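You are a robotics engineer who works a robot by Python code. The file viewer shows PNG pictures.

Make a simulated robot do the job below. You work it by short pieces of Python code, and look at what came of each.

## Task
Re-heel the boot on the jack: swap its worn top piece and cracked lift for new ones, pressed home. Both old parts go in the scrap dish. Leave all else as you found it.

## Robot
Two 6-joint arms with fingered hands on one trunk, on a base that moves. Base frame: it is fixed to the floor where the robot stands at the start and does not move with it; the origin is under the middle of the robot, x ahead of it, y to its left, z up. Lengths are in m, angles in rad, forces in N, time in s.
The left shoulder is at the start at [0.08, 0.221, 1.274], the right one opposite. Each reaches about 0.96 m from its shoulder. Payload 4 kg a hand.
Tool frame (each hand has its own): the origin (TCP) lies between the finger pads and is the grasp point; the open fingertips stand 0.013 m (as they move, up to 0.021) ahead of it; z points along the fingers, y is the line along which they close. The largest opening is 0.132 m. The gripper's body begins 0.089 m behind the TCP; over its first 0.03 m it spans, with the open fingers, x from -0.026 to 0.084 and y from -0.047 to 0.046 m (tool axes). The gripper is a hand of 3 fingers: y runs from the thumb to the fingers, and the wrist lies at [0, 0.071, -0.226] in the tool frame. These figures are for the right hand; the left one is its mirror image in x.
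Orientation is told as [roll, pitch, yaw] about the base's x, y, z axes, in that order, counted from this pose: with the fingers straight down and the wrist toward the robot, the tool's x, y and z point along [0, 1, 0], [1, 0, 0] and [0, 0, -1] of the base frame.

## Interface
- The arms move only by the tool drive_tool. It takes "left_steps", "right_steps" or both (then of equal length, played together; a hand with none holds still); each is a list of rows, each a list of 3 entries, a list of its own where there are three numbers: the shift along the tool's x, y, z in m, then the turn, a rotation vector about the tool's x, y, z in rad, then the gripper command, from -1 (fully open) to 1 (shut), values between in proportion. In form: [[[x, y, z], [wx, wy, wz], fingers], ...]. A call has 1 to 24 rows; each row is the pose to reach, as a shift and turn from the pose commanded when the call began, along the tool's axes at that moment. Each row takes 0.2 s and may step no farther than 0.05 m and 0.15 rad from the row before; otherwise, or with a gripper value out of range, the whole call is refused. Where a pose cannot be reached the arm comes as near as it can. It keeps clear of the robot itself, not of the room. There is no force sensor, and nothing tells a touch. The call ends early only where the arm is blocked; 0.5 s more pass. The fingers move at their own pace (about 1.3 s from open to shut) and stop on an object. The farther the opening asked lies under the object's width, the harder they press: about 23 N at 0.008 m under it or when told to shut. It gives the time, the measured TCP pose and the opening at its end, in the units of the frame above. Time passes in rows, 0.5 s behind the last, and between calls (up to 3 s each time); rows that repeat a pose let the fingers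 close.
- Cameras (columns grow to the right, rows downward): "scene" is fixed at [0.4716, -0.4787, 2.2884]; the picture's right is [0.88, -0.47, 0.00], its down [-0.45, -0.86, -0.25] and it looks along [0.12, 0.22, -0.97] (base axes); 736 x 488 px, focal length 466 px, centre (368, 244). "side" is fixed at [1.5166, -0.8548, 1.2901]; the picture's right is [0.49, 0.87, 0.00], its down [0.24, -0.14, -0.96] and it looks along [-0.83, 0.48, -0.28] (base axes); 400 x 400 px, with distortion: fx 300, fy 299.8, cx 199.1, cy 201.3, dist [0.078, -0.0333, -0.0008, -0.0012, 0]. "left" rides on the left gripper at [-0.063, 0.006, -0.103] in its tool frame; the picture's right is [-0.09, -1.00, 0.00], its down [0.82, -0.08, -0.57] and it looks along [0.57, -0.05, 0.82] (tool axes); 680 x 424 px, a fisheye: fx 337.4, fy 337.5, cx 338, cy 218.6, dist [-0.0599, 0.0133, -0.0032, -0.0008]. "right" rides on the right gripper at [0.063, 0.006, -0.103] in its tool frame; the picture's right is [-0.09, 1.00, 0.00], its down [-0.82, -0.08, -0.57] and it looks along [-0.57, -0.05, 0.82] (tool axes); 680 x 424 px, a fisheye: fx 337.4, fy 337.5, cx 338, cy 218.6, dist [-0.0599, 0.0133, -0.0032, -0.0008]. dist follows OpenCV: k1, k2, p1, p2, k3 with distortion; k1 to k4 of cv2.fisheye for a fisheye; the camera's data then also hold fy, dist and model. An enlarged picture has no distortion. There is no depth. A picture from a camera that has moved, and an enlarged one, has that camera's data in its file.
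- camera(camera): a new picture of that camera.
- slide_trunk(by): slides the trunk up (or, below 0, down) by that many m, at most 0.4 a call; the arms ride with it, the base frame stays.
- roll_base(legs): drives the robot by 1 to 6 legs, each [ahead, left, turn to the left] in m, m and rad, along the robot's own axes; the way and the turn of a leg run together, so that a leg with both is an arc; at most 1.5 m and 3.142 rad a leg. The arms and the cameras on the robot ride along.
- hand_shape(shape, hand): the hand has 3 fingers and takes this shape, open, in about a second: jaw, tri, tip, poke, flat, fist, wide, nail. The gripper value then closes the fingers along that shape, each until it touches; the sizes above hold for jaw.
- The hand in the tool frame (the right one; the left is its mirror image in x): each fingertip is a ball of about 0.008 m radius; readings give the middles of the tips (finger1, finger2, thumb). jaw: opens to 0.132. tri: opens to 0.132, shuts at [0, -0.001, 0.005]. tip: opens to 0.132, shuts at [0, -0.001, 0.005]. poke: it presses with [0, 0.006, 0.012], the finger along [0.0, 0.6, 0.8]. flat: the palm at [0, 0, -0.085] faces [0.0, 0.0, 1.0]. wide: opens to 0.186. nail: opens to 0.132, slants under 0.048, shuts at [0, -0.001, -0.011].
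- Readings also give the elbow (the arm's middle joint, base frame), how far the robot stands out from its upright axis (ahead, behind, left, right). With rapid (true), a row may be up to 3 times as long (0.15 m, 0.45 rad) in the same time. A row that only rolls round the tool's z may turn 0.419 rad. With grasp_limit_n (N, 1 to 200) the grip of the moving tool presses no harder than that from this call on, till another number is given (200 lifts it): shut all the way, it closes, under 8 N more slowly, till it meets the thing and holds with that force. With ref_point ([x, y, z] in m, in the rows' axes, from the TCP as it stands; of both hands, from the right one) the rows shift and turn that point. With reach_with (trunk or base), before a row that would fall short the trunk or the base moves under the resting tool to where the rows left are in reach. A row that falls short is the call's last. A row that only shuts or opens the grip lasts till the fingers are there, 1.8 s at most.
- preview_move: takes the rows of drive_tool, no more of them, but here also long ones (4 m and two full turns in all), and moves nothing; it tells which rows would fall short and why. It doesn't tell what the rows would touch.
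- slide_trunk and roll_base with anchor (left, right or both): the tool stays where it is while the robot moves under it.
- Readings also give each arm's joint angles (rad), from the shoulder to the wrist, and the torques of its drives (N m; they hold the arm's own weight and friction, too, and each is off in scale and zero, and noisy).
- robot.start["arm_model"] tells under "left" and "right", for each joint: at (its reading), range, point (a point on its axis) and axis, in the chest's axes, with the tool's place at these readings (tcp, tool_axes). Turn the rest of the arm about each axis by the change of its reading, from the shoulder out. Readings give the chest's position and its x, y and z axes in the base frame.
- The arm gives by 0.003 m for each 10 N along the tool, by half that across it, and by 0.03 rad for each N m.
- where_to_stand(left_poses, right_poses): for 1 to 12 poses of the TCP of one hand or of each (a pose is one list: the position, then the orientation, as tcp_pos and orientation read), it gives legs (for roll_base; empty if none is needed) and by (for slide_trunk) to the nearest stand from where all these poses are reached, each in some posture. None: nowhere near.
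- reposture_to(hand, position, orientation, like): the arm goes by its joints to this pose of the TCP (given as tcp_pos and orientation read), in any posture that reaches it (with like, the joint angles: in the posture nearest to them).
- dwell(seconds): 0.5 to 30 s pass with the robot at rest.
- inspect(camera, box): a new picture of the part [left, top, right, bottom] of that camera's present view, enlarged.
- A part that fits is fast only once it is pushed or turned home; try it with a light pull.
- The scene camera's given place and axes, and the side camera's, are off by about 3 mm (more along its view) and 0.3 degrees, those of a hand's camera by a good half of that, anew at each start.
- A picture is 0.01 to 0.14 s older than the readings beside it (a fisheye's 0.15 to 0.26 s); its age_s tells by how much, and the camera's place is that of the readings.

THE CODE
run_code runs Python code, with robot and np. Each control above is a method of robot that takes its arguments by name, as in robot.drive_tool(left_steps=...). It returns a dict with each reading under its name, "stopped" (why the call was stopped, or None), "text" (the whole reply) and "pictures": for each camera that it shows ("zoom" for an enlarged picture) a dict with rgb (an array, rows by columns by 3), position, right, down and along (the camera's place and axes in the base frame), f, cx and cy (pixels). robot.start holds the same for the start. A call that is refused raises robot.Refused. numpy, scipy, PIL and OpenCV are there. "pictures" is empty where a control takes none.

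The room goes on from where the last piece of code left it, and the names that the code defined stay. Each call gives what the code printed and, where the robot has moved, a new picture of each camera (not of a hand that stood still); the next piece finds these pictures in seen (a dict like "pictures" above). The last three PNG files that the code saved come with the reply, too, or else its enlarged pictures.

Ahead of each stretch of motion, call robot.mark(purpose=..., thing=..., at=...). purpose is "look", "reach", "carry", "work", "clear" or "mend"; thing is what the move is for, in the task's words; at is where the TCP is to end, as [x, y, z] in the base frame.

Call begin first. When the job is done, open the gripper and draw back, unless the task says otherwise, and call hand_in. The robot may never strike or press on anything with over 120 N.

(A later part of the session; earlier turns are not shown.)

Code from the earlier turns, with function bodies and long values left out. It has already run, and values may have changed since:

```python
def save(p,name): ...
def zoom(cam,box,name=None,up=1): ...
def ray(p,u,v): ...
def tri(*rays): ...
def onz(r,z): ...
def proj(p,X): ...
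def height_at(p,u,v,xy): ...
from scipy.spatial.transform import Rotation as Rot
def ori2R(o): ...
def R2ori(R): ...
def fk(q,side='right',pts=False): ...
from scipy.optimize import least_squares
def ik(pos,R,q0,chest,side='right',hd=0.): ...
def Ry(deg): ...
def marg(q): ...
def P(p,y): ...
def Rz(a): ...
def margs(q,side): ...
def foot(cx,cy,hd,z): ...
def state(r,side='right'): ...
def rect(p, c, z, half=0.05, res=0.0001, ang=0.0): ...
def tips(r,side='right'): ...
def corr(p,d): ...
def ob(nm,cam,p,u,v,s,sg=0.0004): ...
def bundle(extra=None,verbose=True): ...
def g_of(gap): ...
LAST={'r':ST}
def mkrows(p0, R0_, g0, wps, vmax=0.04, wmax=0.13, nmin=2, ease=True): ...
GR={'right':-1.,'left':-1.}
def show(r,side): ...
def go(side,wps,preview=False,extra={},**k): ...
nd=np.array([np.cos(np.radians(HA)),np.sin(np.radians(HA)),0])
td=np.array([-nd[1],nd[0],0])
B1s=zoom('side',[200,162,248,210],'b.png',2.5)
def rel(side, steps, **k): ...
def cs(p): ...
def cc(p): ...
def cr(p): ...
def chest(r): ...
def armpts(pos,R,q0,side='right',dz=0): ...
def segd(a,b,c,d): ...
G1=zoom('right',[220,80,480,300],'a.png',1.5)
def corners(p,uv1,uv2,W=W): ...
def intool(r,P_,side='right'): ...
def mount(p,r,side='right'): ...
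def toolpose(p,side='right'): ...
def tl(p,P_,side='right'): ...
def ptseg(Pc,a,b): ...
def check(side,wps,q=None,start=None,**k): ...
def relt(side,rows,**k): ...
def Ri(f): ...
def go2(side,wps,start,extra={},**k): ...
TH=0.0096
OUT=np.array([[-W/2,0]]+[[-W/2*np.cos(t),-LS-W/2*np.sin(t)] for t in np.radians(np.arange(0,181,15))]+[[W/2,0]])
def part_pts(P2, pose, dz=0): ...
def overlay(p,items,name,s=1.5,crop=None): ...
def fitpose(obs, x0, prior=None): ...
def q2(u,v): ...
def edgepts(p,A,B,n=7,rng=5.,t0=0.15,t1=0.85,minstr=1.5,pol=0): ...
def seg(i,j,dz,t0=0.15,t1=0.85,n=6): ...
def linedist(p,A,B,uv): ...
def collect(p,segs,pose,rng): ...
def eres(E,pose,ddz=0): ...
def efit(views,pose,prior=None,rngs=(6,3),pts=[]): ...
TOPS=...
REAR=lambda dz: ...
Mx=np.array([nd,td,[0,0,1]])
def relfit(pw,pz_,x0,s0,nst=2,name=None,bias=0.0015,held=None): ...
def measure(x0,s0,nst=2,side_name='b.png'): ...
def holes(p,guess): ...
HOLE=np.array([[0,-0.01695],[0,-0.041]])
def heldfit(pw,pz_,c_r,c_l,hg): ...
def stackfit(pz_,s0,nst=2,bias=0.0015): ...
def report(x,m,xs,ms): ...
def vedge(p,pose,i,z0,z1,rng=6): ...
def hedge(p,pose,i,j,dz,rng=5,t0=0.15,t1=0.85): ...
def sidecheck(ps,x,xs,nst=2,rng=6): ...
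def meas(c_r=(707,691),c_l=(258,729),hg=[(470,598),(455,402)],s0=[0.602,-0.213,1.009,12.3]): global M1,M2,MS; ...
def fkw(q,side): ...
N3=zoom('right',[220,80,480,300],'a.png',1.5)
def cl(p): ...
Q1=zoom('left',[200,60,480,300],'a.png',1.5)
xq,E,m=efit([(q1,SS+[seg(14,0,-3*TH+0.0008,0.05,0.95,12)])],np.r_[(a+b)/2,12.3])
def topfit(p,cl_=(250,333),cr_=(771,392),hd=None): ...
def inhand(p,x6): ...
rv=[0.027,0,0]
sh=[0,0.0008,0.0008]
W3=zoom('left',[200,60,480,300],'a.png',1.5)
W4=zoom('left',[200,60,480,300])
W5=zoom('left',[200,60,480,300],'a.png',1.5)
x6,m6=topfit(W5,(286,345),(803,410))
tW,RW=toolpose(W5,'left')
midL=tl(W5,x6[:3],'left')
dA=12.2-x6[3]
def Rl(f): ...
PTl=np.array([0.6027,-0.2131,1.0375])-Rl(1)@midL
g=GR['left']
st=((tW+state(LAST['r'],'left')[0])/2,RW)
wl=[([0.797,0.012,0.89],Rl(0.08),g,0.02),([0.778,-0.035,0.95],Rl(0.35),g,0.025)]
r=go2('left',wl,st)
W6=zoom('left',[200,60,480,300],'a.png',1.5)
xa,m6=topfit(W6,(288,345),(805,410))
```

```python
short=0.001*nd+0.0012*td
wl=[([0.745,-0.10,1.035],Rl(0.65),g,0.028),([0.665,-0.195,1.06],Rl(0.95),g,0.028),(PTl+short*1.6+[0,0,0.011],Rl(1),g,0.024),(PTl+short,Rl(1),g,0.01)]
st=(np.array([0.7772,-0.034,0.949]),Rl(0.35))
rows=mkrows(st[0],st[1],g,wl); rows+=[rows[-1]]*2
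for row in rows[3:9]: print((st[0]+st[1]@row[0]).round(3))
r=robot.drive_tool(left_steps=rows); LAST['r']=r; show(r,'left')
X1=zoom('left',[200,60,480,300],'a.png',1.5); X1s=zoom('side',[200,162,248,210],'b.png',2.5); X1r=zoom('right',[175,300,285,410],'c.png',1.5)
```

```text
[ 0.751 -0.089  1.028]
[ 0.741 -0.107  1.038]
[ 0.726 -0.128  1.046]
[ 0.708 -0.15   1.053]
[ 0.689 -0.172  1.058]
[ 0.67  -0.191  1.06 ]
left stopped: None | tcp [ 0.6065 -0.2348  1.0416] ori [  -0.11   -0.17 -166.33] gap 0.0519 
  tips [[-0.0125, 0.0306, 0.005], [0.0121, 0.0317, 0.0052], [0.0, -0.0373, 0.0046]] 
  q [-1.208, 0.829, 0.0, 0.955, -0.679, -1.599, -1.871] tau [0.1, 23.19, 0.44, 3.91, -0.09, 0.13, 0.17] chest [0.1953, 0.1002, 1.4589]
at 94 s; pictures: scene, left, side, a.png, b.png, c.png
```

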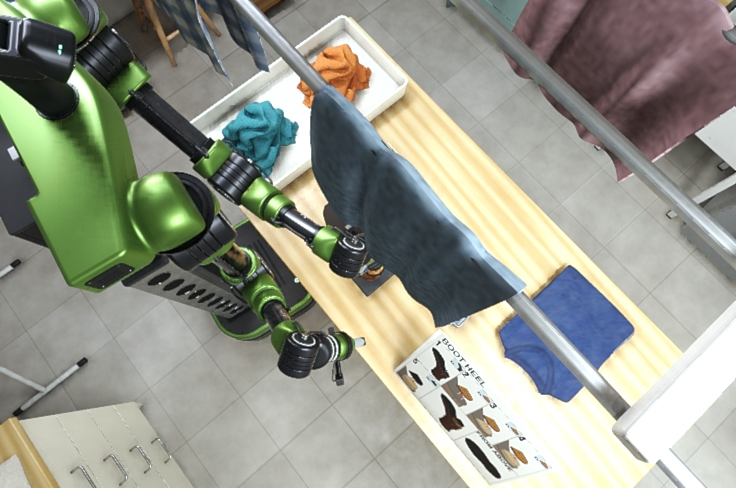

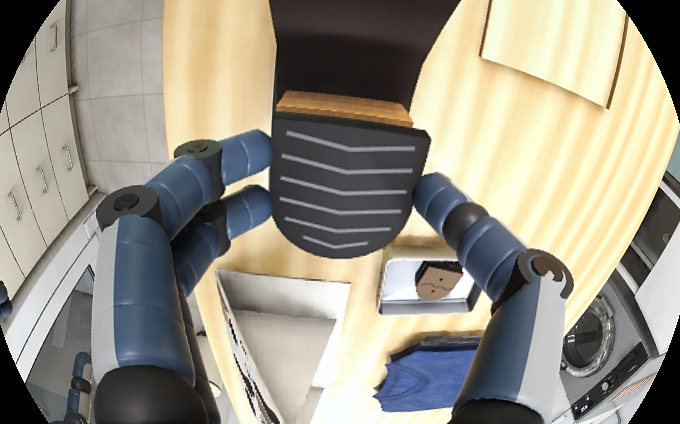

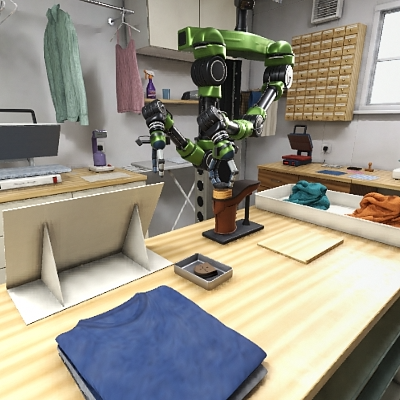

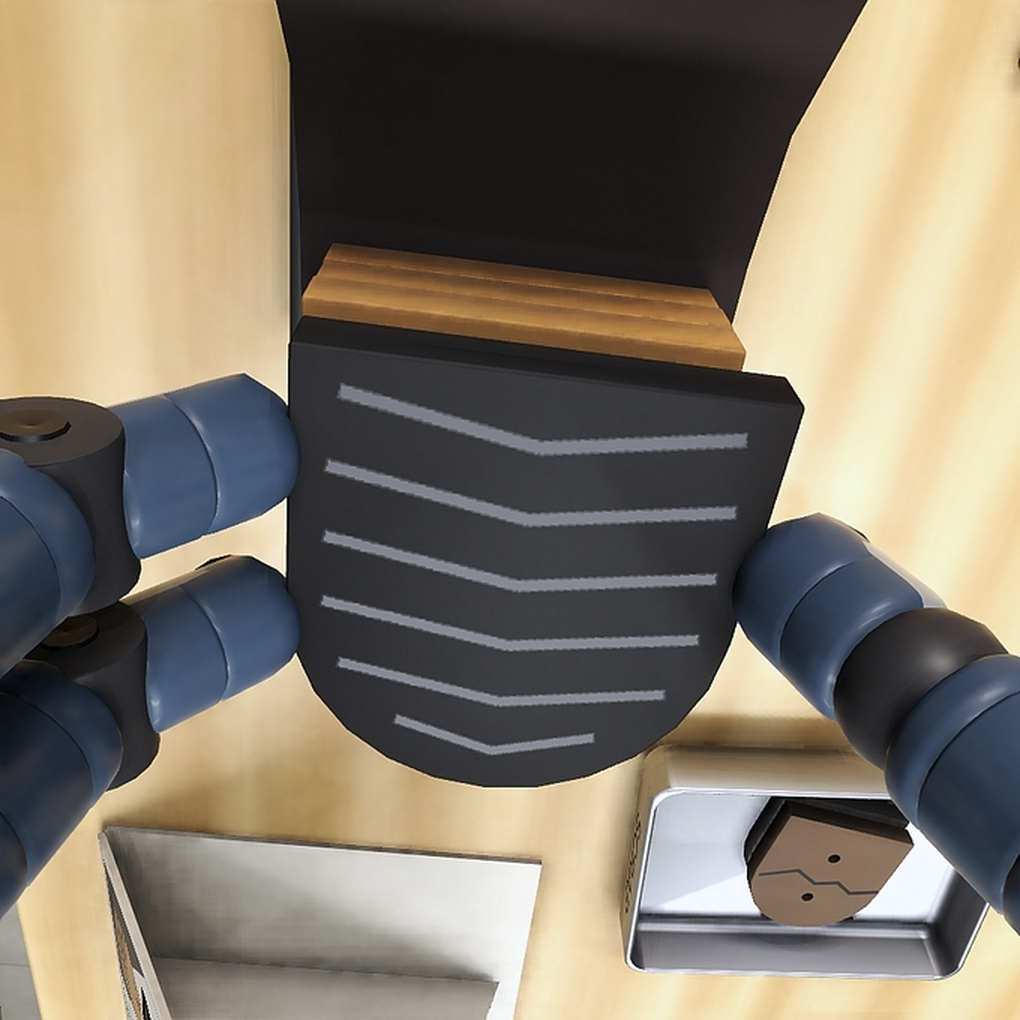

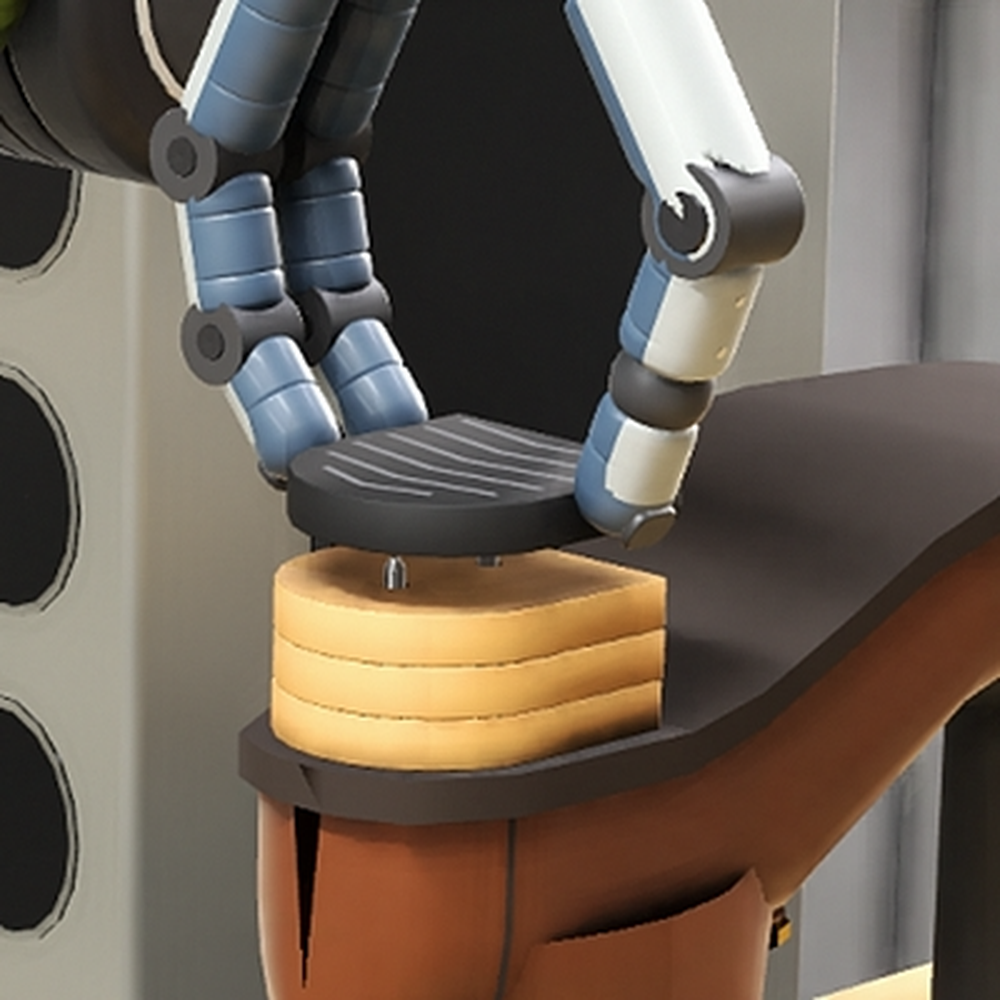

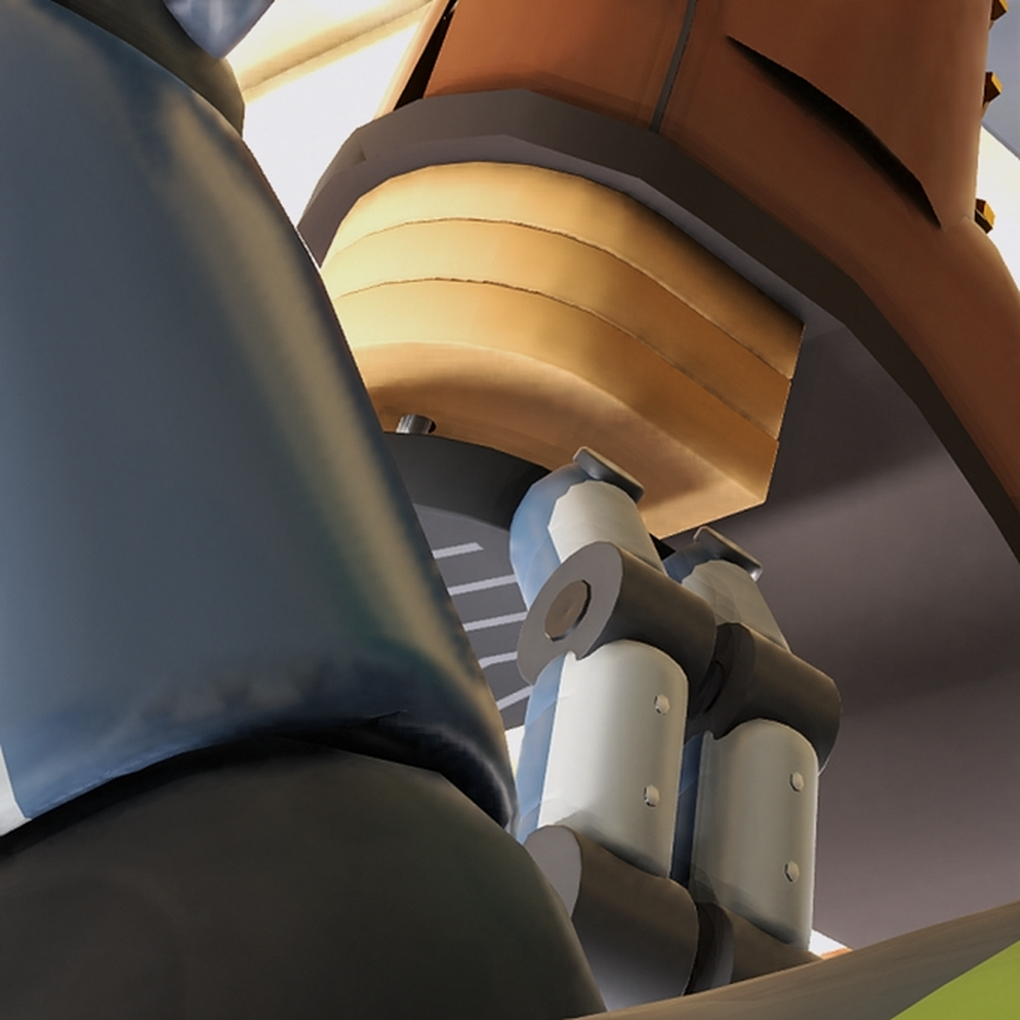

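```python
# offset of the new lift against the lowest one, from the right camera
n3=cr(N3); a,b=corners(n3,(712/1.5,715/1.5),(254/1.5,748/1.5))
x3,E,m=efit([(n3,TOPS)],np.r_[(a+b)/2,12.3]); 
x3b,E,m=efit([(n3,TOPS+[seg(1,2,0),seg(2,3,0),seg(10,11,0)])],x3)
xs3,E,ms=efit([(n3,REAR(-3*TH))],x3b.copy(),prior=lambda y:[(y[3]-12.3)/0.1,(y[2]-x3b[2])/1e-5])
g1=cr(G1); xg,E,m=efit([(g1,TOPS+[seg(1,2,0),seg(2,3,0),seg(10,11,0)])],np.array([0.6031,-0.2141,1.0164,12.36])); xsg,E,ms=efit([(g1,REAR(-3*TH))],xg.copy(),prior=lambda y:[(y[3]-12.3)/0.1,(y[2]-xg[2])/1e-5])
print('new lift minus base',(part_pts(HOLE,x3b)-part_pts(HOLE,xs3))@Mx.T*1e3,'old lift minus base',(part_pts(HOLE,xg)-part_pts(HOLE,xsg))@Mx.T*1e3)
def vsegs(p,pose,rng):
    E=[]
    for i in (0,14):
        for z0,z1 in ((-0.2*TH,-0.9*TH),(-1.1*TH,-1.9*TH),(-2.1*TH,-2.8*TH)):
            A,B=part_pts(OUT[i:i+1],pose,z0)[0],part_pts(OUT[i:i+1],pose,z1)[0]; e=edgepts(p,A,B,4,rng,0.1,0.9)
            if e: E.append((i,z0,z1,e))
    return E
def breastfit(p,x0):
    x=np.array(x0)
    for rng in (10,5,3):
        E=collect(p,[seg(14,0,-3*TH+0.0008,0.05,0.95,20)],x,rng); V=vsegs(p,x,rng)
        def f(y): return np.r_[eres(E,y),np.concatenate([linedist(p,part_pts(OUT[i:i+1],y,z0)[0],part_pts(OUT[i:i+1],y,z1)[0],e) for i,z0,z1,e in V])]/0.00005
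        s=least_squares(f,x,x_scale=[1e-3,1e-3,1e-3,1],loss='soft_l1'); x=s.x
    return x,np.median(np.abs(s.fun))*0.05
q1=cl(Q1)
xq1,E,m=efit([(q1,[seg(i,i+1,0) for i in range(4,12)]+[seg(0,1,0,0.03,0.3,5),seg(13,14,0,0.2,0.95,8),seg(14,0,-3*TH+0.0008,0.05,0.95,16)])],xq,rngs=(5,3))
xq2,m2=breastfit(q1,xq1); print('Q1 outline',xq1,m*1e3,'breast only',xq2,m2,Mx@(xq2-xq1)[:3]*1e3)
for uv in [(508,448),(488,605)]: print('pin tip',Rz(np.radians(xq1[3])).T@(onz(ray(q1,uv[0]/1.5,uv[1]/1.5),xq1[2]+0.006)-xq1[:3])*1e3)
x1=cl(X1); xh,mh=topfit(X1,(288,345),(805,410)); a,b=corners(x1,(303/1.5,297/1.5),(745/1.5,353/1.5)); xb,mb=breastfit(x1,np.r_[(a+b)/2,12.2])
print('held',xh,mh*1e3,'stack',xb,mb); print(inhand(X1,xh).round(2))
print((part_pts(HOLE,xb)-part_pts(HOLE,xh,-TH))@Mx.T*1e3)
overlay(x1,[(part_pts(OUT,xh),(0,255,0),True),(part_pts(OUT,xh,-TH),(0,0,255),None),(part_pts(OUT,xb),(255,0,0),None),(part_pts(OUT,xb,-3*TH+0.0008),(255,0,0),None)],'a.png',2.5,(400,350,1450,900))
```

```text
new lift minus base [[ 0.056  -0.1321 -0.0005]
 [-0.1164 -0.1308 -0.0005]] old lift minus base [[-0.089  -0.3309 -0.0006]
 [-0.0831 -0.3309 -0.0006]]
Q1 outline [ 0.6032 -0.2129  1.0154 12.2206] 0.02169873414314362 breast only [ 0.6033 -0.2128  1.0157 12.2315] 0.008995205040644137 [0.0785 0.0434 0.2466]
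pin tip [  0.0386 -16.7226   6.    ]
pin tip [ -0.0894 -40.3077   6.    ]
held [ 0.6046 -0.2111  1.0377 11.7875  0.0161  0.0027] 0.0094111879438566 stack [ 0.603  -0.2128  1.0162 12.3155] 0.008134039116617635
[[-10.46  23.78   4.32]
 [ 11.53  24.58   4.68]
 [  3.54 -31.25   4.52]
 [-23.44  -4.45   4.1 ]]
[[ -1.7161  -1.5198 -11.5857]
 [ -1.494   -1.5247 -11.1994]]
at 94 s; pictures: a.png
```

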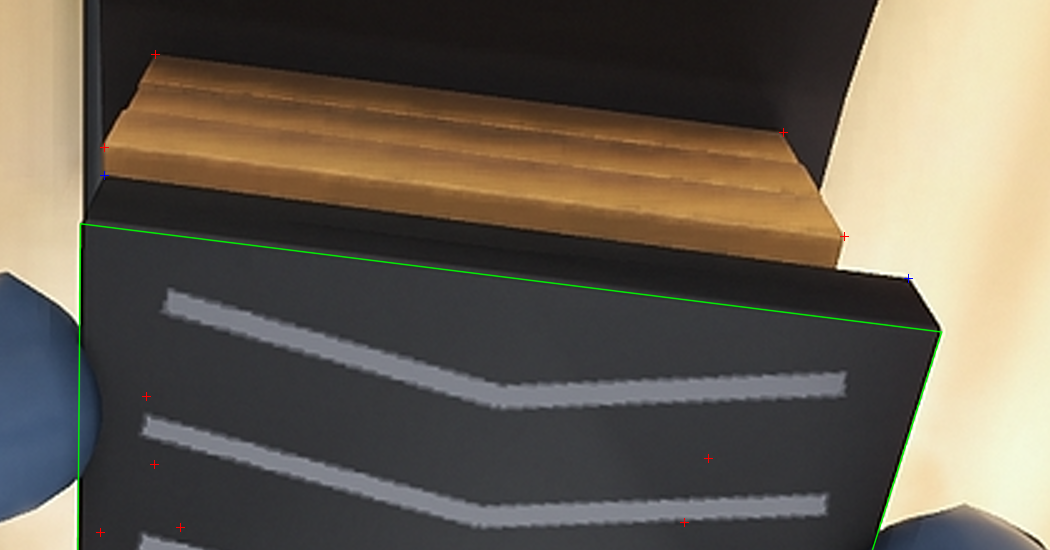

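```python
g=GR['left']; s=-0.00165*nd-0.0016*td; rv=np.array([0,0,np.radians(0.45)])
r=rel('left',[(s*0.6+[0,0,-0.002],g,rv*0.6)]+[(s+[0,0,-0.004],g,rv)]*3)
def measL(xb0):
    global X1,X1s
    X1=zoom('left',[200,60,480,300],'a.png',1.5); X1s=zoom('side',[200,162,248,210],'b.png',2.5)
    xh,mh=topfit(X1,(288,345),(805,410)); xb,mb=breastfit(cl(X1),xb0)
    print('held',xh,round(mh*1e3,3),'stack',xb,round(mb,3)); print(inhand(X1,xh).round(2).tolist())
    print('offset',((part_pts(HOLE,xb)-part_pts(HOLE,xh,-TH))@Mx.T*1e3).round(2).tolist())
    ps=cs(X1s); o=[vedge(ps,xb,4,-TH,-3*TH),vedge(ps,xb,4,0,-TH),vedge(ps,xh,4,0,-TH)]; print('side left edge: low lifts, new lift, held',np.round(o,2))
    return xh,xb
xh,xb=measL(xb)
```

```text
left stopped: None | tcp [ 0.6029 -0.2373  1.0382] ori [   0.17    0.29 -165.81] gap 0.0519 
  tips [[-0.0125, 0.0306, 0.005], [0.0121, 0.0317, 0.0052], [0.0, -0.0373, 0.0046]] 
  q [-1.215, 0.831, 0.0, 0.939, -0.686, -1.592, -1.847] tau [-0.17, 23.97, 0.45, 3.62, -0.22, 0.1, 0.18] chest [0.1952, 0.1, 1.4589]
held [ 0.6007 -0.2128  1.0333 12.325   0.0119 -0.0012] 0.009 stack [ 0.601  -0.2122  1.0166 12.4061] 0.005
[[-10.45, 23.78, 4.32], [11.53, 24.57, 4.67], [3.54, -31.25, 4.53], [-23.44, -4.46, 4.1]]
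offset [[0.37, 0.41, -6.89], [0.4, 0.41, -6.6]]
side left edge: low lifts, new lift, held [1.18 1.16 1.65]
at 95 s; pictures: scene, left, side, a.png, b.png
```

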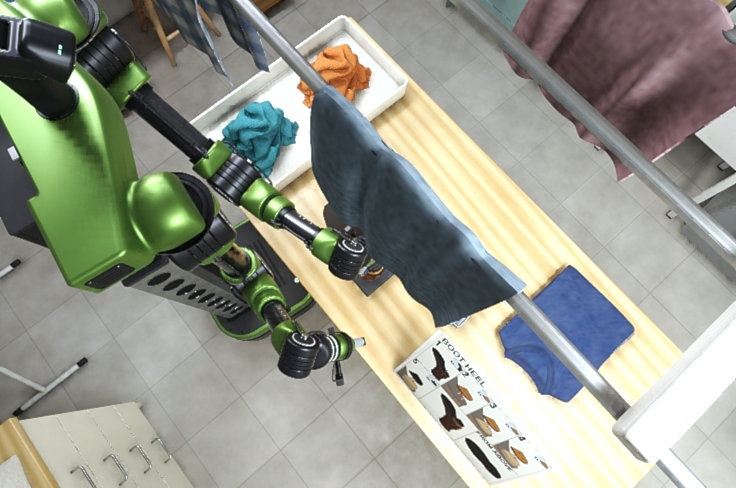

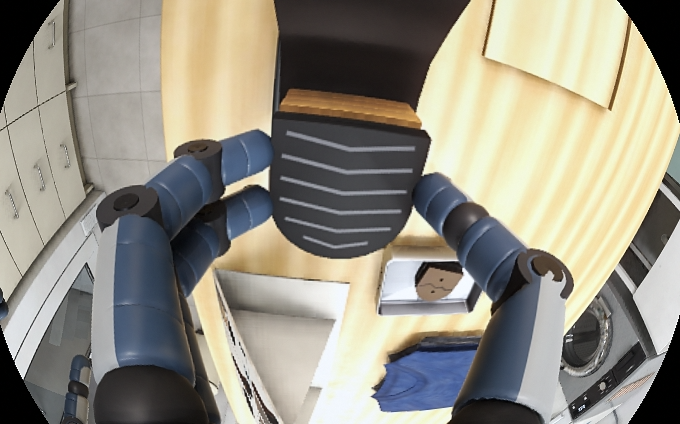

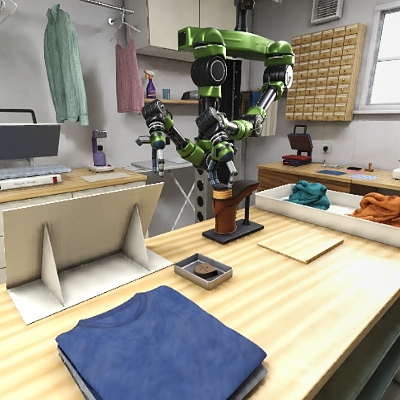

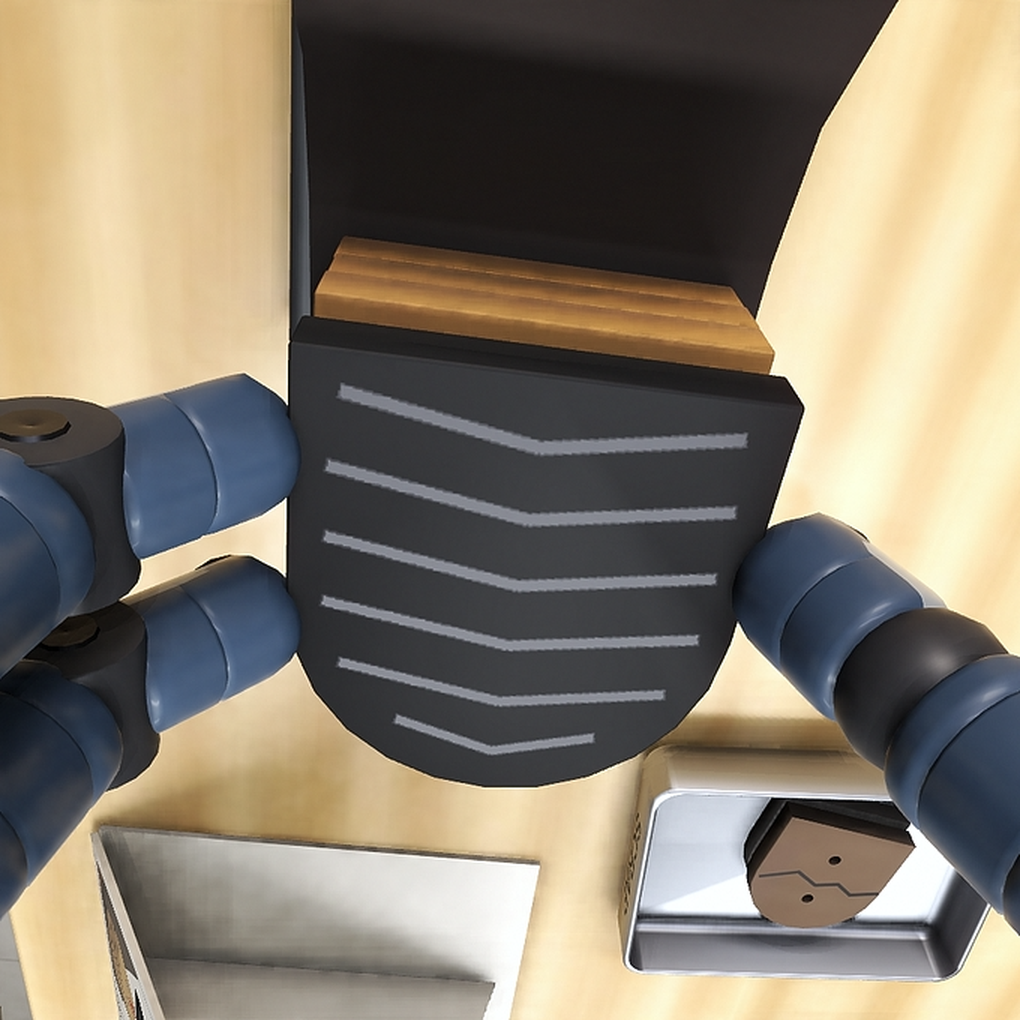

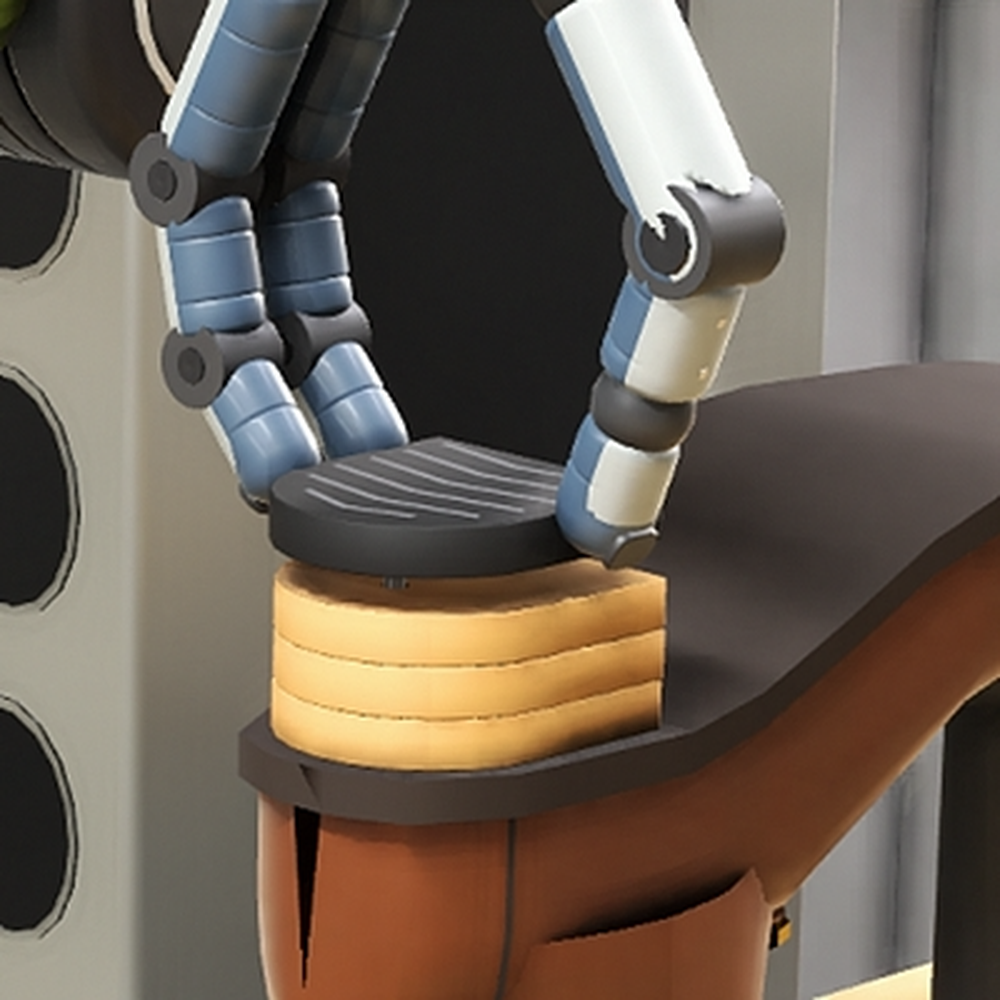

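```python
Y1=zoom('side',[211,182,235,202],'a.png',2.5)
def prof(p,v0,v1,u0,u1):
    im=(p['rgb'][v0:v1,u0:u1].astype(float)/255)**2.2
    return im.mean(0)
def edge_lin(p,v0,v1,u0,u1):
    pr_=prof(p,v0,v1,u0,u1); a,b=pr_[:2].mean(0),pr_[-2:].mean(0); t=(pr_-b)@(a-b)/((a-b)@(a-b)); return u0+t.sum()
for nm,p in [('now',X1s),('old top seated',B1s)]:
    print(nm,[(v,round(edge_lin(p,v,v+8,103,115),2)) for v in (200,208,212,220,234,242,258,276)])
ps=cs(X1s)
for z in (0.012,0.0,-0.01,-0.02): print(z,proj(ps,part_pts(OUT[3:6],xb,z)).round(2).tolist())
print(proj(ps,part_pts(OUT[3:6],xh,-0.005)).round(2).tolist())
```

```text
now [(200, np.float64(106.6)), (208, np.float64(107.62)), (212, np.float64(108.37)), (220, np.float64(112.45)), (234, np.float64(109.59)), (242, np.float64(109.86)), (258, np.float64(109.49)), (276, np.float64(108.88))]
old top seated [(200, np.float64(111.82)), (208, np.float64(110.75)), (212, np.float64(110.82)), (220, np.float64(110.36)), (234, np.float64(110.29)), (242, np.float64(110.73)), (258, np.float64(109.2)), (276, np.float64(108.92))]
0.012 [[114.88, 198.75], [112.68, 202.41], [114.7, 206.18]]
0.0 [[114.51, 224.6], [112.31, 228.41], [114.32, 232.32]]
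-0.01 [[114.19, 246.02], [112.0, 249.95], [114.0, 253.99]]
-0.02 [[113.88, 267.34], [111.69, 271.39], [113.69, 275.55]]
[[113.53, 200.64], [111.3, 204.45], [113.28, 208.32]]
at 95 s; pictures: a.png
```

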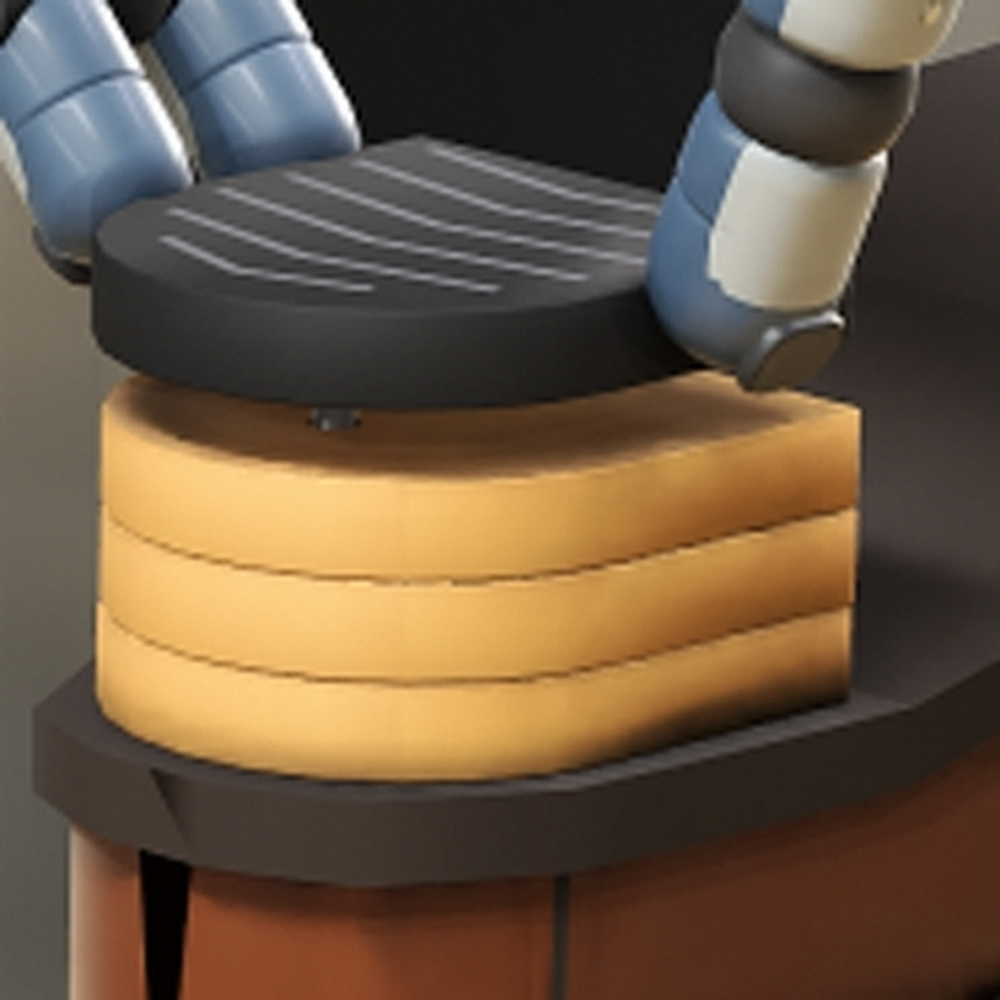

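```python
r=robot.dwell(seconds=0.5); LAST['r']=r
xh,xb=measL(xb)
Y2=zoom('left',[262,80,322,140],'b.png',1.3); Y3=zoom('left',[385,85,445,145],'c.png',1.3)
for p,nm in ((Y2,'b.png'),(Y3,'c.png')):
    overlay(cl(p),[(part_pts(OUT[[0,14]],xh),(0,255,0),None),(part_pts(OUT[[0,14]],xh,-TH),(0,255,255),None),(part_pts(OUT[[0,14]],xb),(255,0,0),None),(part_pts(OUT[[0,14]],xb,-TH),(255,0,0),None),(part_pts(OUT[[0,14]],xb,-2*TH),(255,0,0),None),(part_pts(OUT[[0,14]],xb,-3*TH+0.0008),(255,0,0),None)],nm,1.3)
xq6,E,m=efit([(q1,[seg(i,i+1,0) for i in range(4,12)]+[seg(0,1,0,0.03,0.3,5),seg(13,14,0,0.2,0.95,8),seg(14,0,0,0.05,0.95,16)])],np.r_[xq1,0,0],rngs=(3,2)); print('lift in Q1, 6 dof',xq6,m*1e3,(part_pts(HOLE,xq6)-part_pts(HOLE,xq2))@Mx.T*1e3)
```

```text
held [ 0.6005 -0.2129  1.0332 12.3049  0.012  -0.0008] 0.009 stack [ 0.6014 -0.2116  1.017  12.4015] 0.007
[[-10.46, 23.78, 4.31], [11.53, 24.58, 4.67], [3.54, -31.25, 4.54], [-23.44, -4.46, 4.1]]
offset [[1.23, 0.99, -6.37], [1.27, 0.99, -6.08]]
side left edge: low lifts, new lift, held [1.97 1.95 1.8 ]
lift in Q1, 6 dof [ 0.6029 -0.2124  1.0167 12.0612  0.0125 -0.0093] 0.014791518484953041 [[-0.3056  0.4542  0.8775]
 [-0.3756  0.4565  0.5762]]
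at 95 s; pictures: scene, side, a.png, b.png, c.png
```

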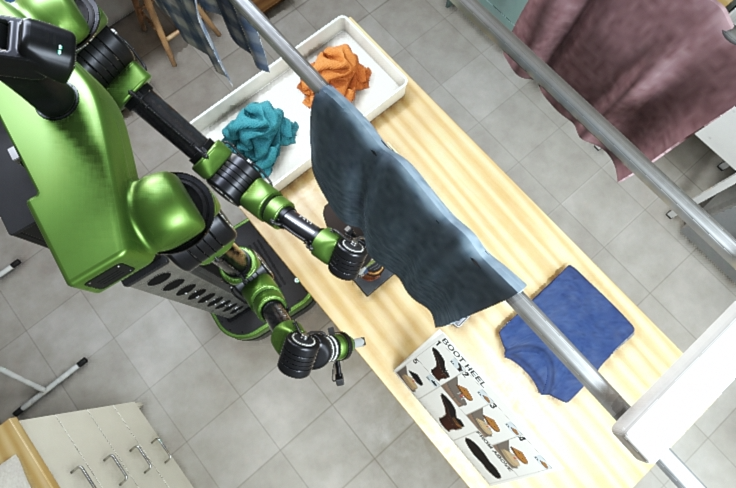

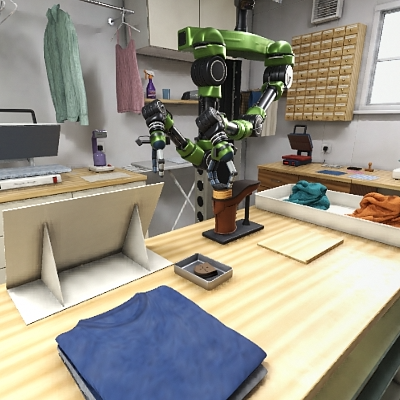

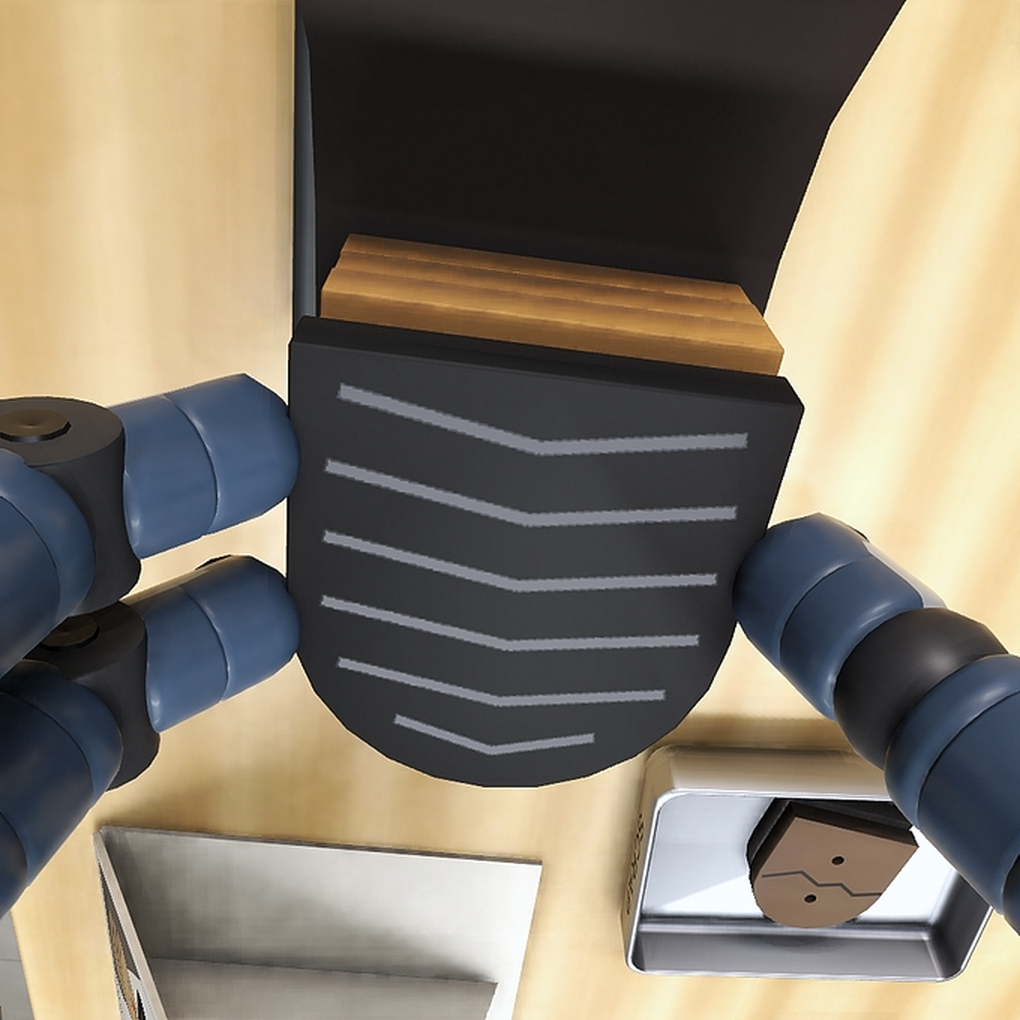

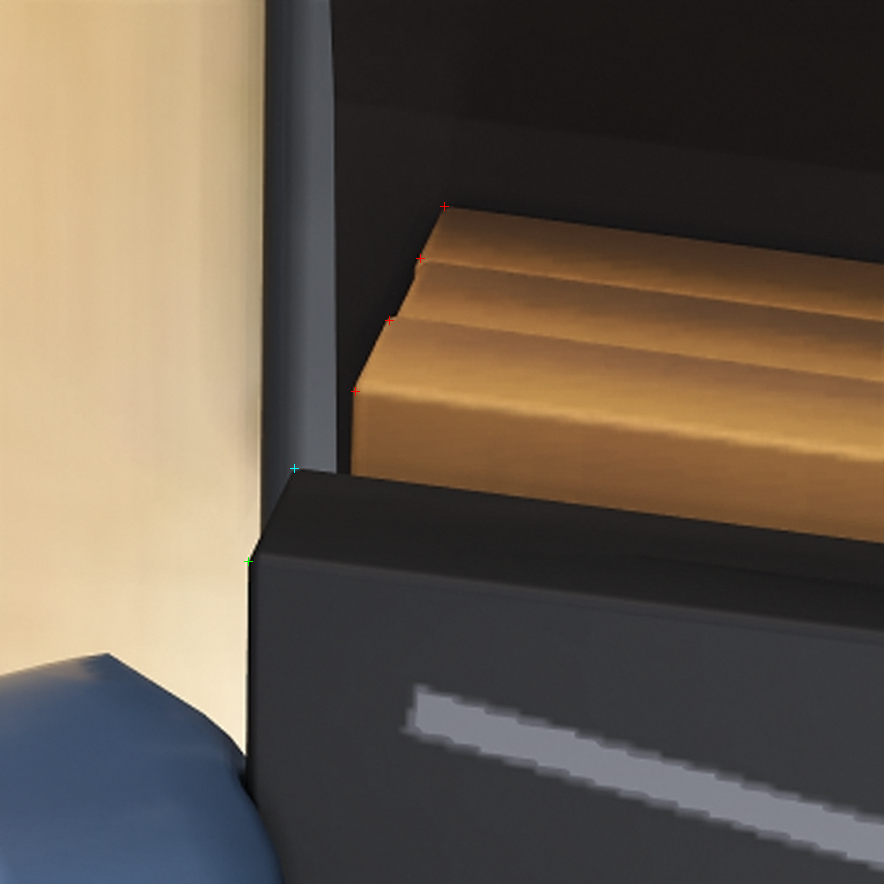

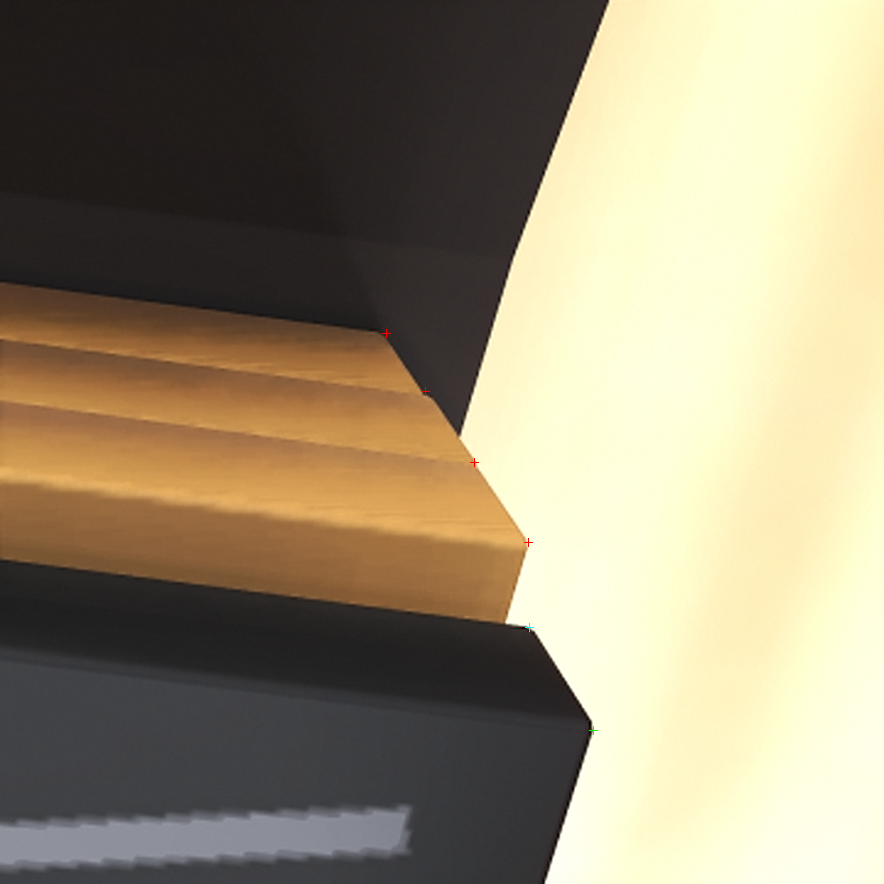

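```python
for i in range(2):
    r=robot.dwell(seconds=0.7); LAST['r']=r
    xh,xb=measL(xb)
show(r,'left')
```

```text
held [ 0.6005 -0.2129  1.0332 12.3079  0.0121 -0.0008] 0.008 stack [ 0.6014 -0.2116  1.017  12.403 ] 0.009
[[-10.46, 23.78, 4.31], [11.53, 24.57, 4.67], [3.54, -31.25, 4.53], [-23.45, -4.46, 4.1]]
offset [[1.17, 0.95, -6.36], [1.21, 0.94, -6.07]]
side left edge: low lifts, new lift, held [1.92 1.89 1.78]
held [ 0.6005 -0.2129  1.0332 12.3086  0.0121 -0.0008] 0.008 stack [ 0.6014 -0.2116  1.017  12.4024] 0.01
[[-10.45, 23.78, 4.31], [11.53, 24.58, 4.67], [3.54, -31.25, 4.54], [-23.44, -4.46, 4.1]]
offset [[1.19, 0.93, -6.36], [1.23, 0.93, -6.07]]
side left edge: low lifts, new lift, held [1.92 1.89 1.78]
left stopped: None | tcp [ 0.6027 -0.2374  1.0382] ori [   0.17    0.17 -165.81] gap 0.0519 
  tips [[-0.0125, 0.0306, 0.005], [0.0121, 0.0317, 0.0052], [0.0, -0.0373, 0.0046]] 
  q [-1.215, 0.831, 0.0, 0.939, -0.686, -1.592, -1.847] tau [0.17, 23.54, 0.35, 3.9, -0.2, 0.04, 0.14] chest [0.1952, 0.1, 1.4589]
at 97 s; pictures: scene, side, a.png, b.png
```

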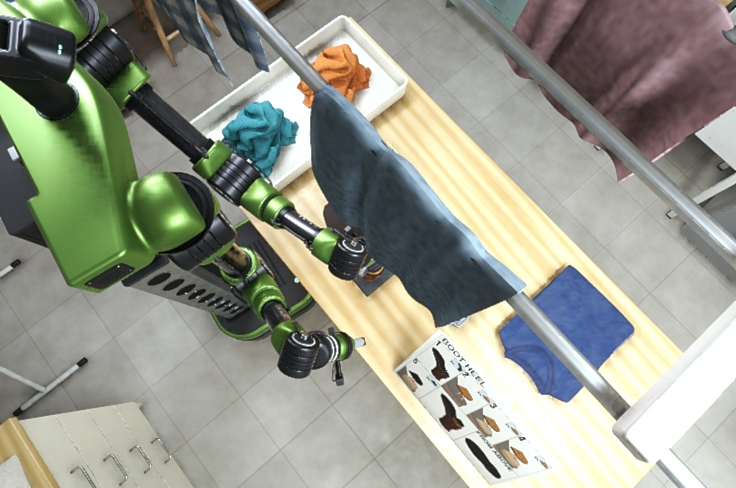

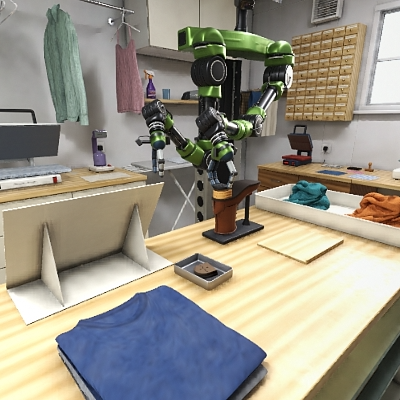

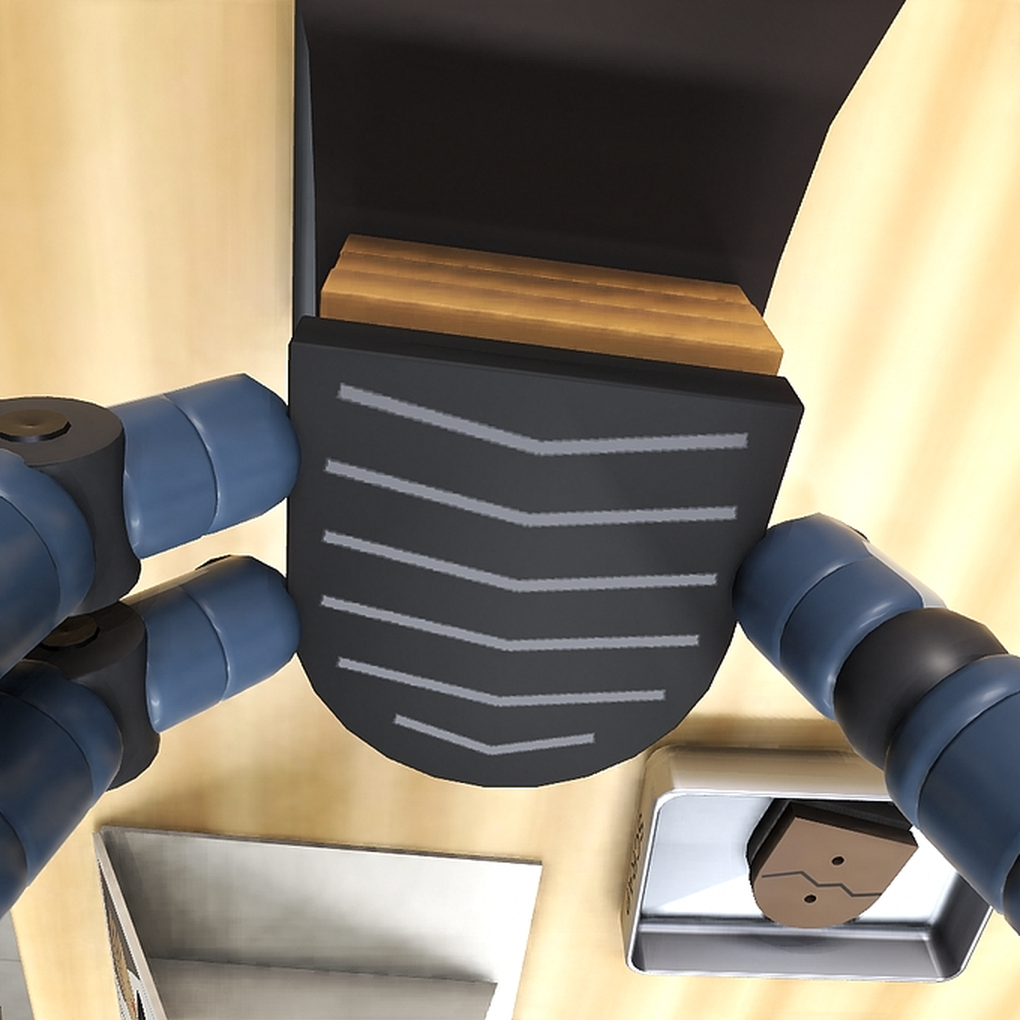

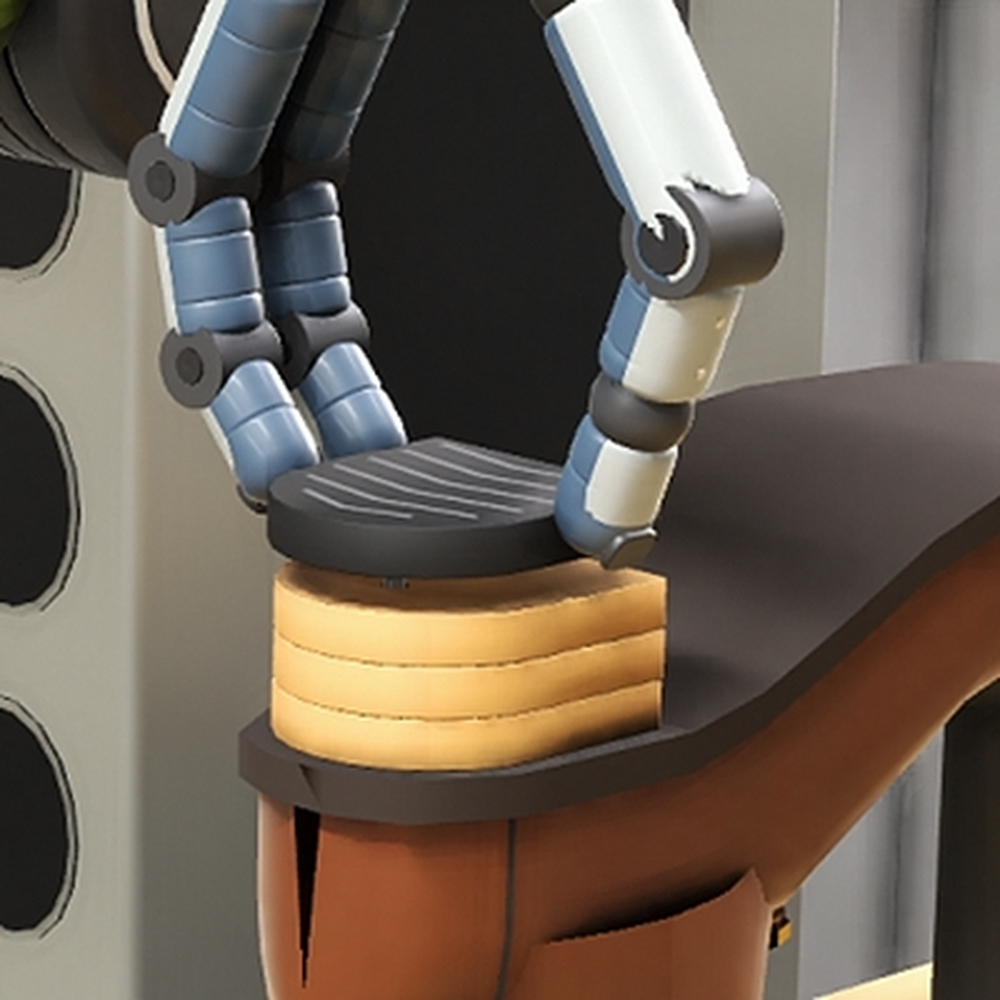

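```python
robot.mark(purpose='carry',thing='new top piece',at=[0.6036,-0.2363,1.038])
r=rel('left',[(0.0011*nd+0.0009*td,GR['left'])])
LAST['r']=robot.dwell(seconds=0.7); show(LAST['r'],'left')
xh,xb=measL(xb)
```

```text
left stopped: None | tcp [ 0.6043 -0.237   1.0372] ori [   0.17    0.17 -165.81] gap 0.0519 
  tips [[-0.0125, 0.0306, 0.005], [0.0121, 0.0317, 0.0052], [0.0, -0.0373, 0.0046]] 
  q [-1.213, 0.831, 0.0, 0.941, -0.686, -1.592, -1.848] tau [0.73, 23.15, 0.37, 4.2, -0.13, -0.03, 0.11] chest [0.1952, 0.1, 1.4589]
left stopped: None | tcp [ 0.6044 -0.2367  1.0372] ori [   0.17    0.17 -165.81] gap 0.0519 
  tips [[-0.0125, 0.0306, 0.005], [0.0121, 0.0317, 0.0052], [0.0, -0.0373, 0.0046]] 
  q [-1.213, 0.829, 0.0, 0.941, -0.686, -1.592, -1.85] tau [0.12, 23.57, 0.48, 3.87, -0.2, 0.01, 0.14] chest [0.1952, 0.1001, 1.4589]
held [ 0.6026 -0.2127  1.0317 12.2938  0.0103 -0.003 ] 0.009 stack [ 0.6023 -0.2125  1.0156 12.3558] 0.009
[[-10.45, 23.78, 4.32], [11.53, 24.57, 4.67], [3.54, -31.25, 4.54], [-23.44, -4.45, 4.1]]
offset [[-0.27, 0.09, -6.24], [-0.25, 0.09, -6.0]]
side left edge: low lifts, new lift, held [1.76 1.61 1.49]
at 98 s; pictures: scene, side, a.png, b.png
```

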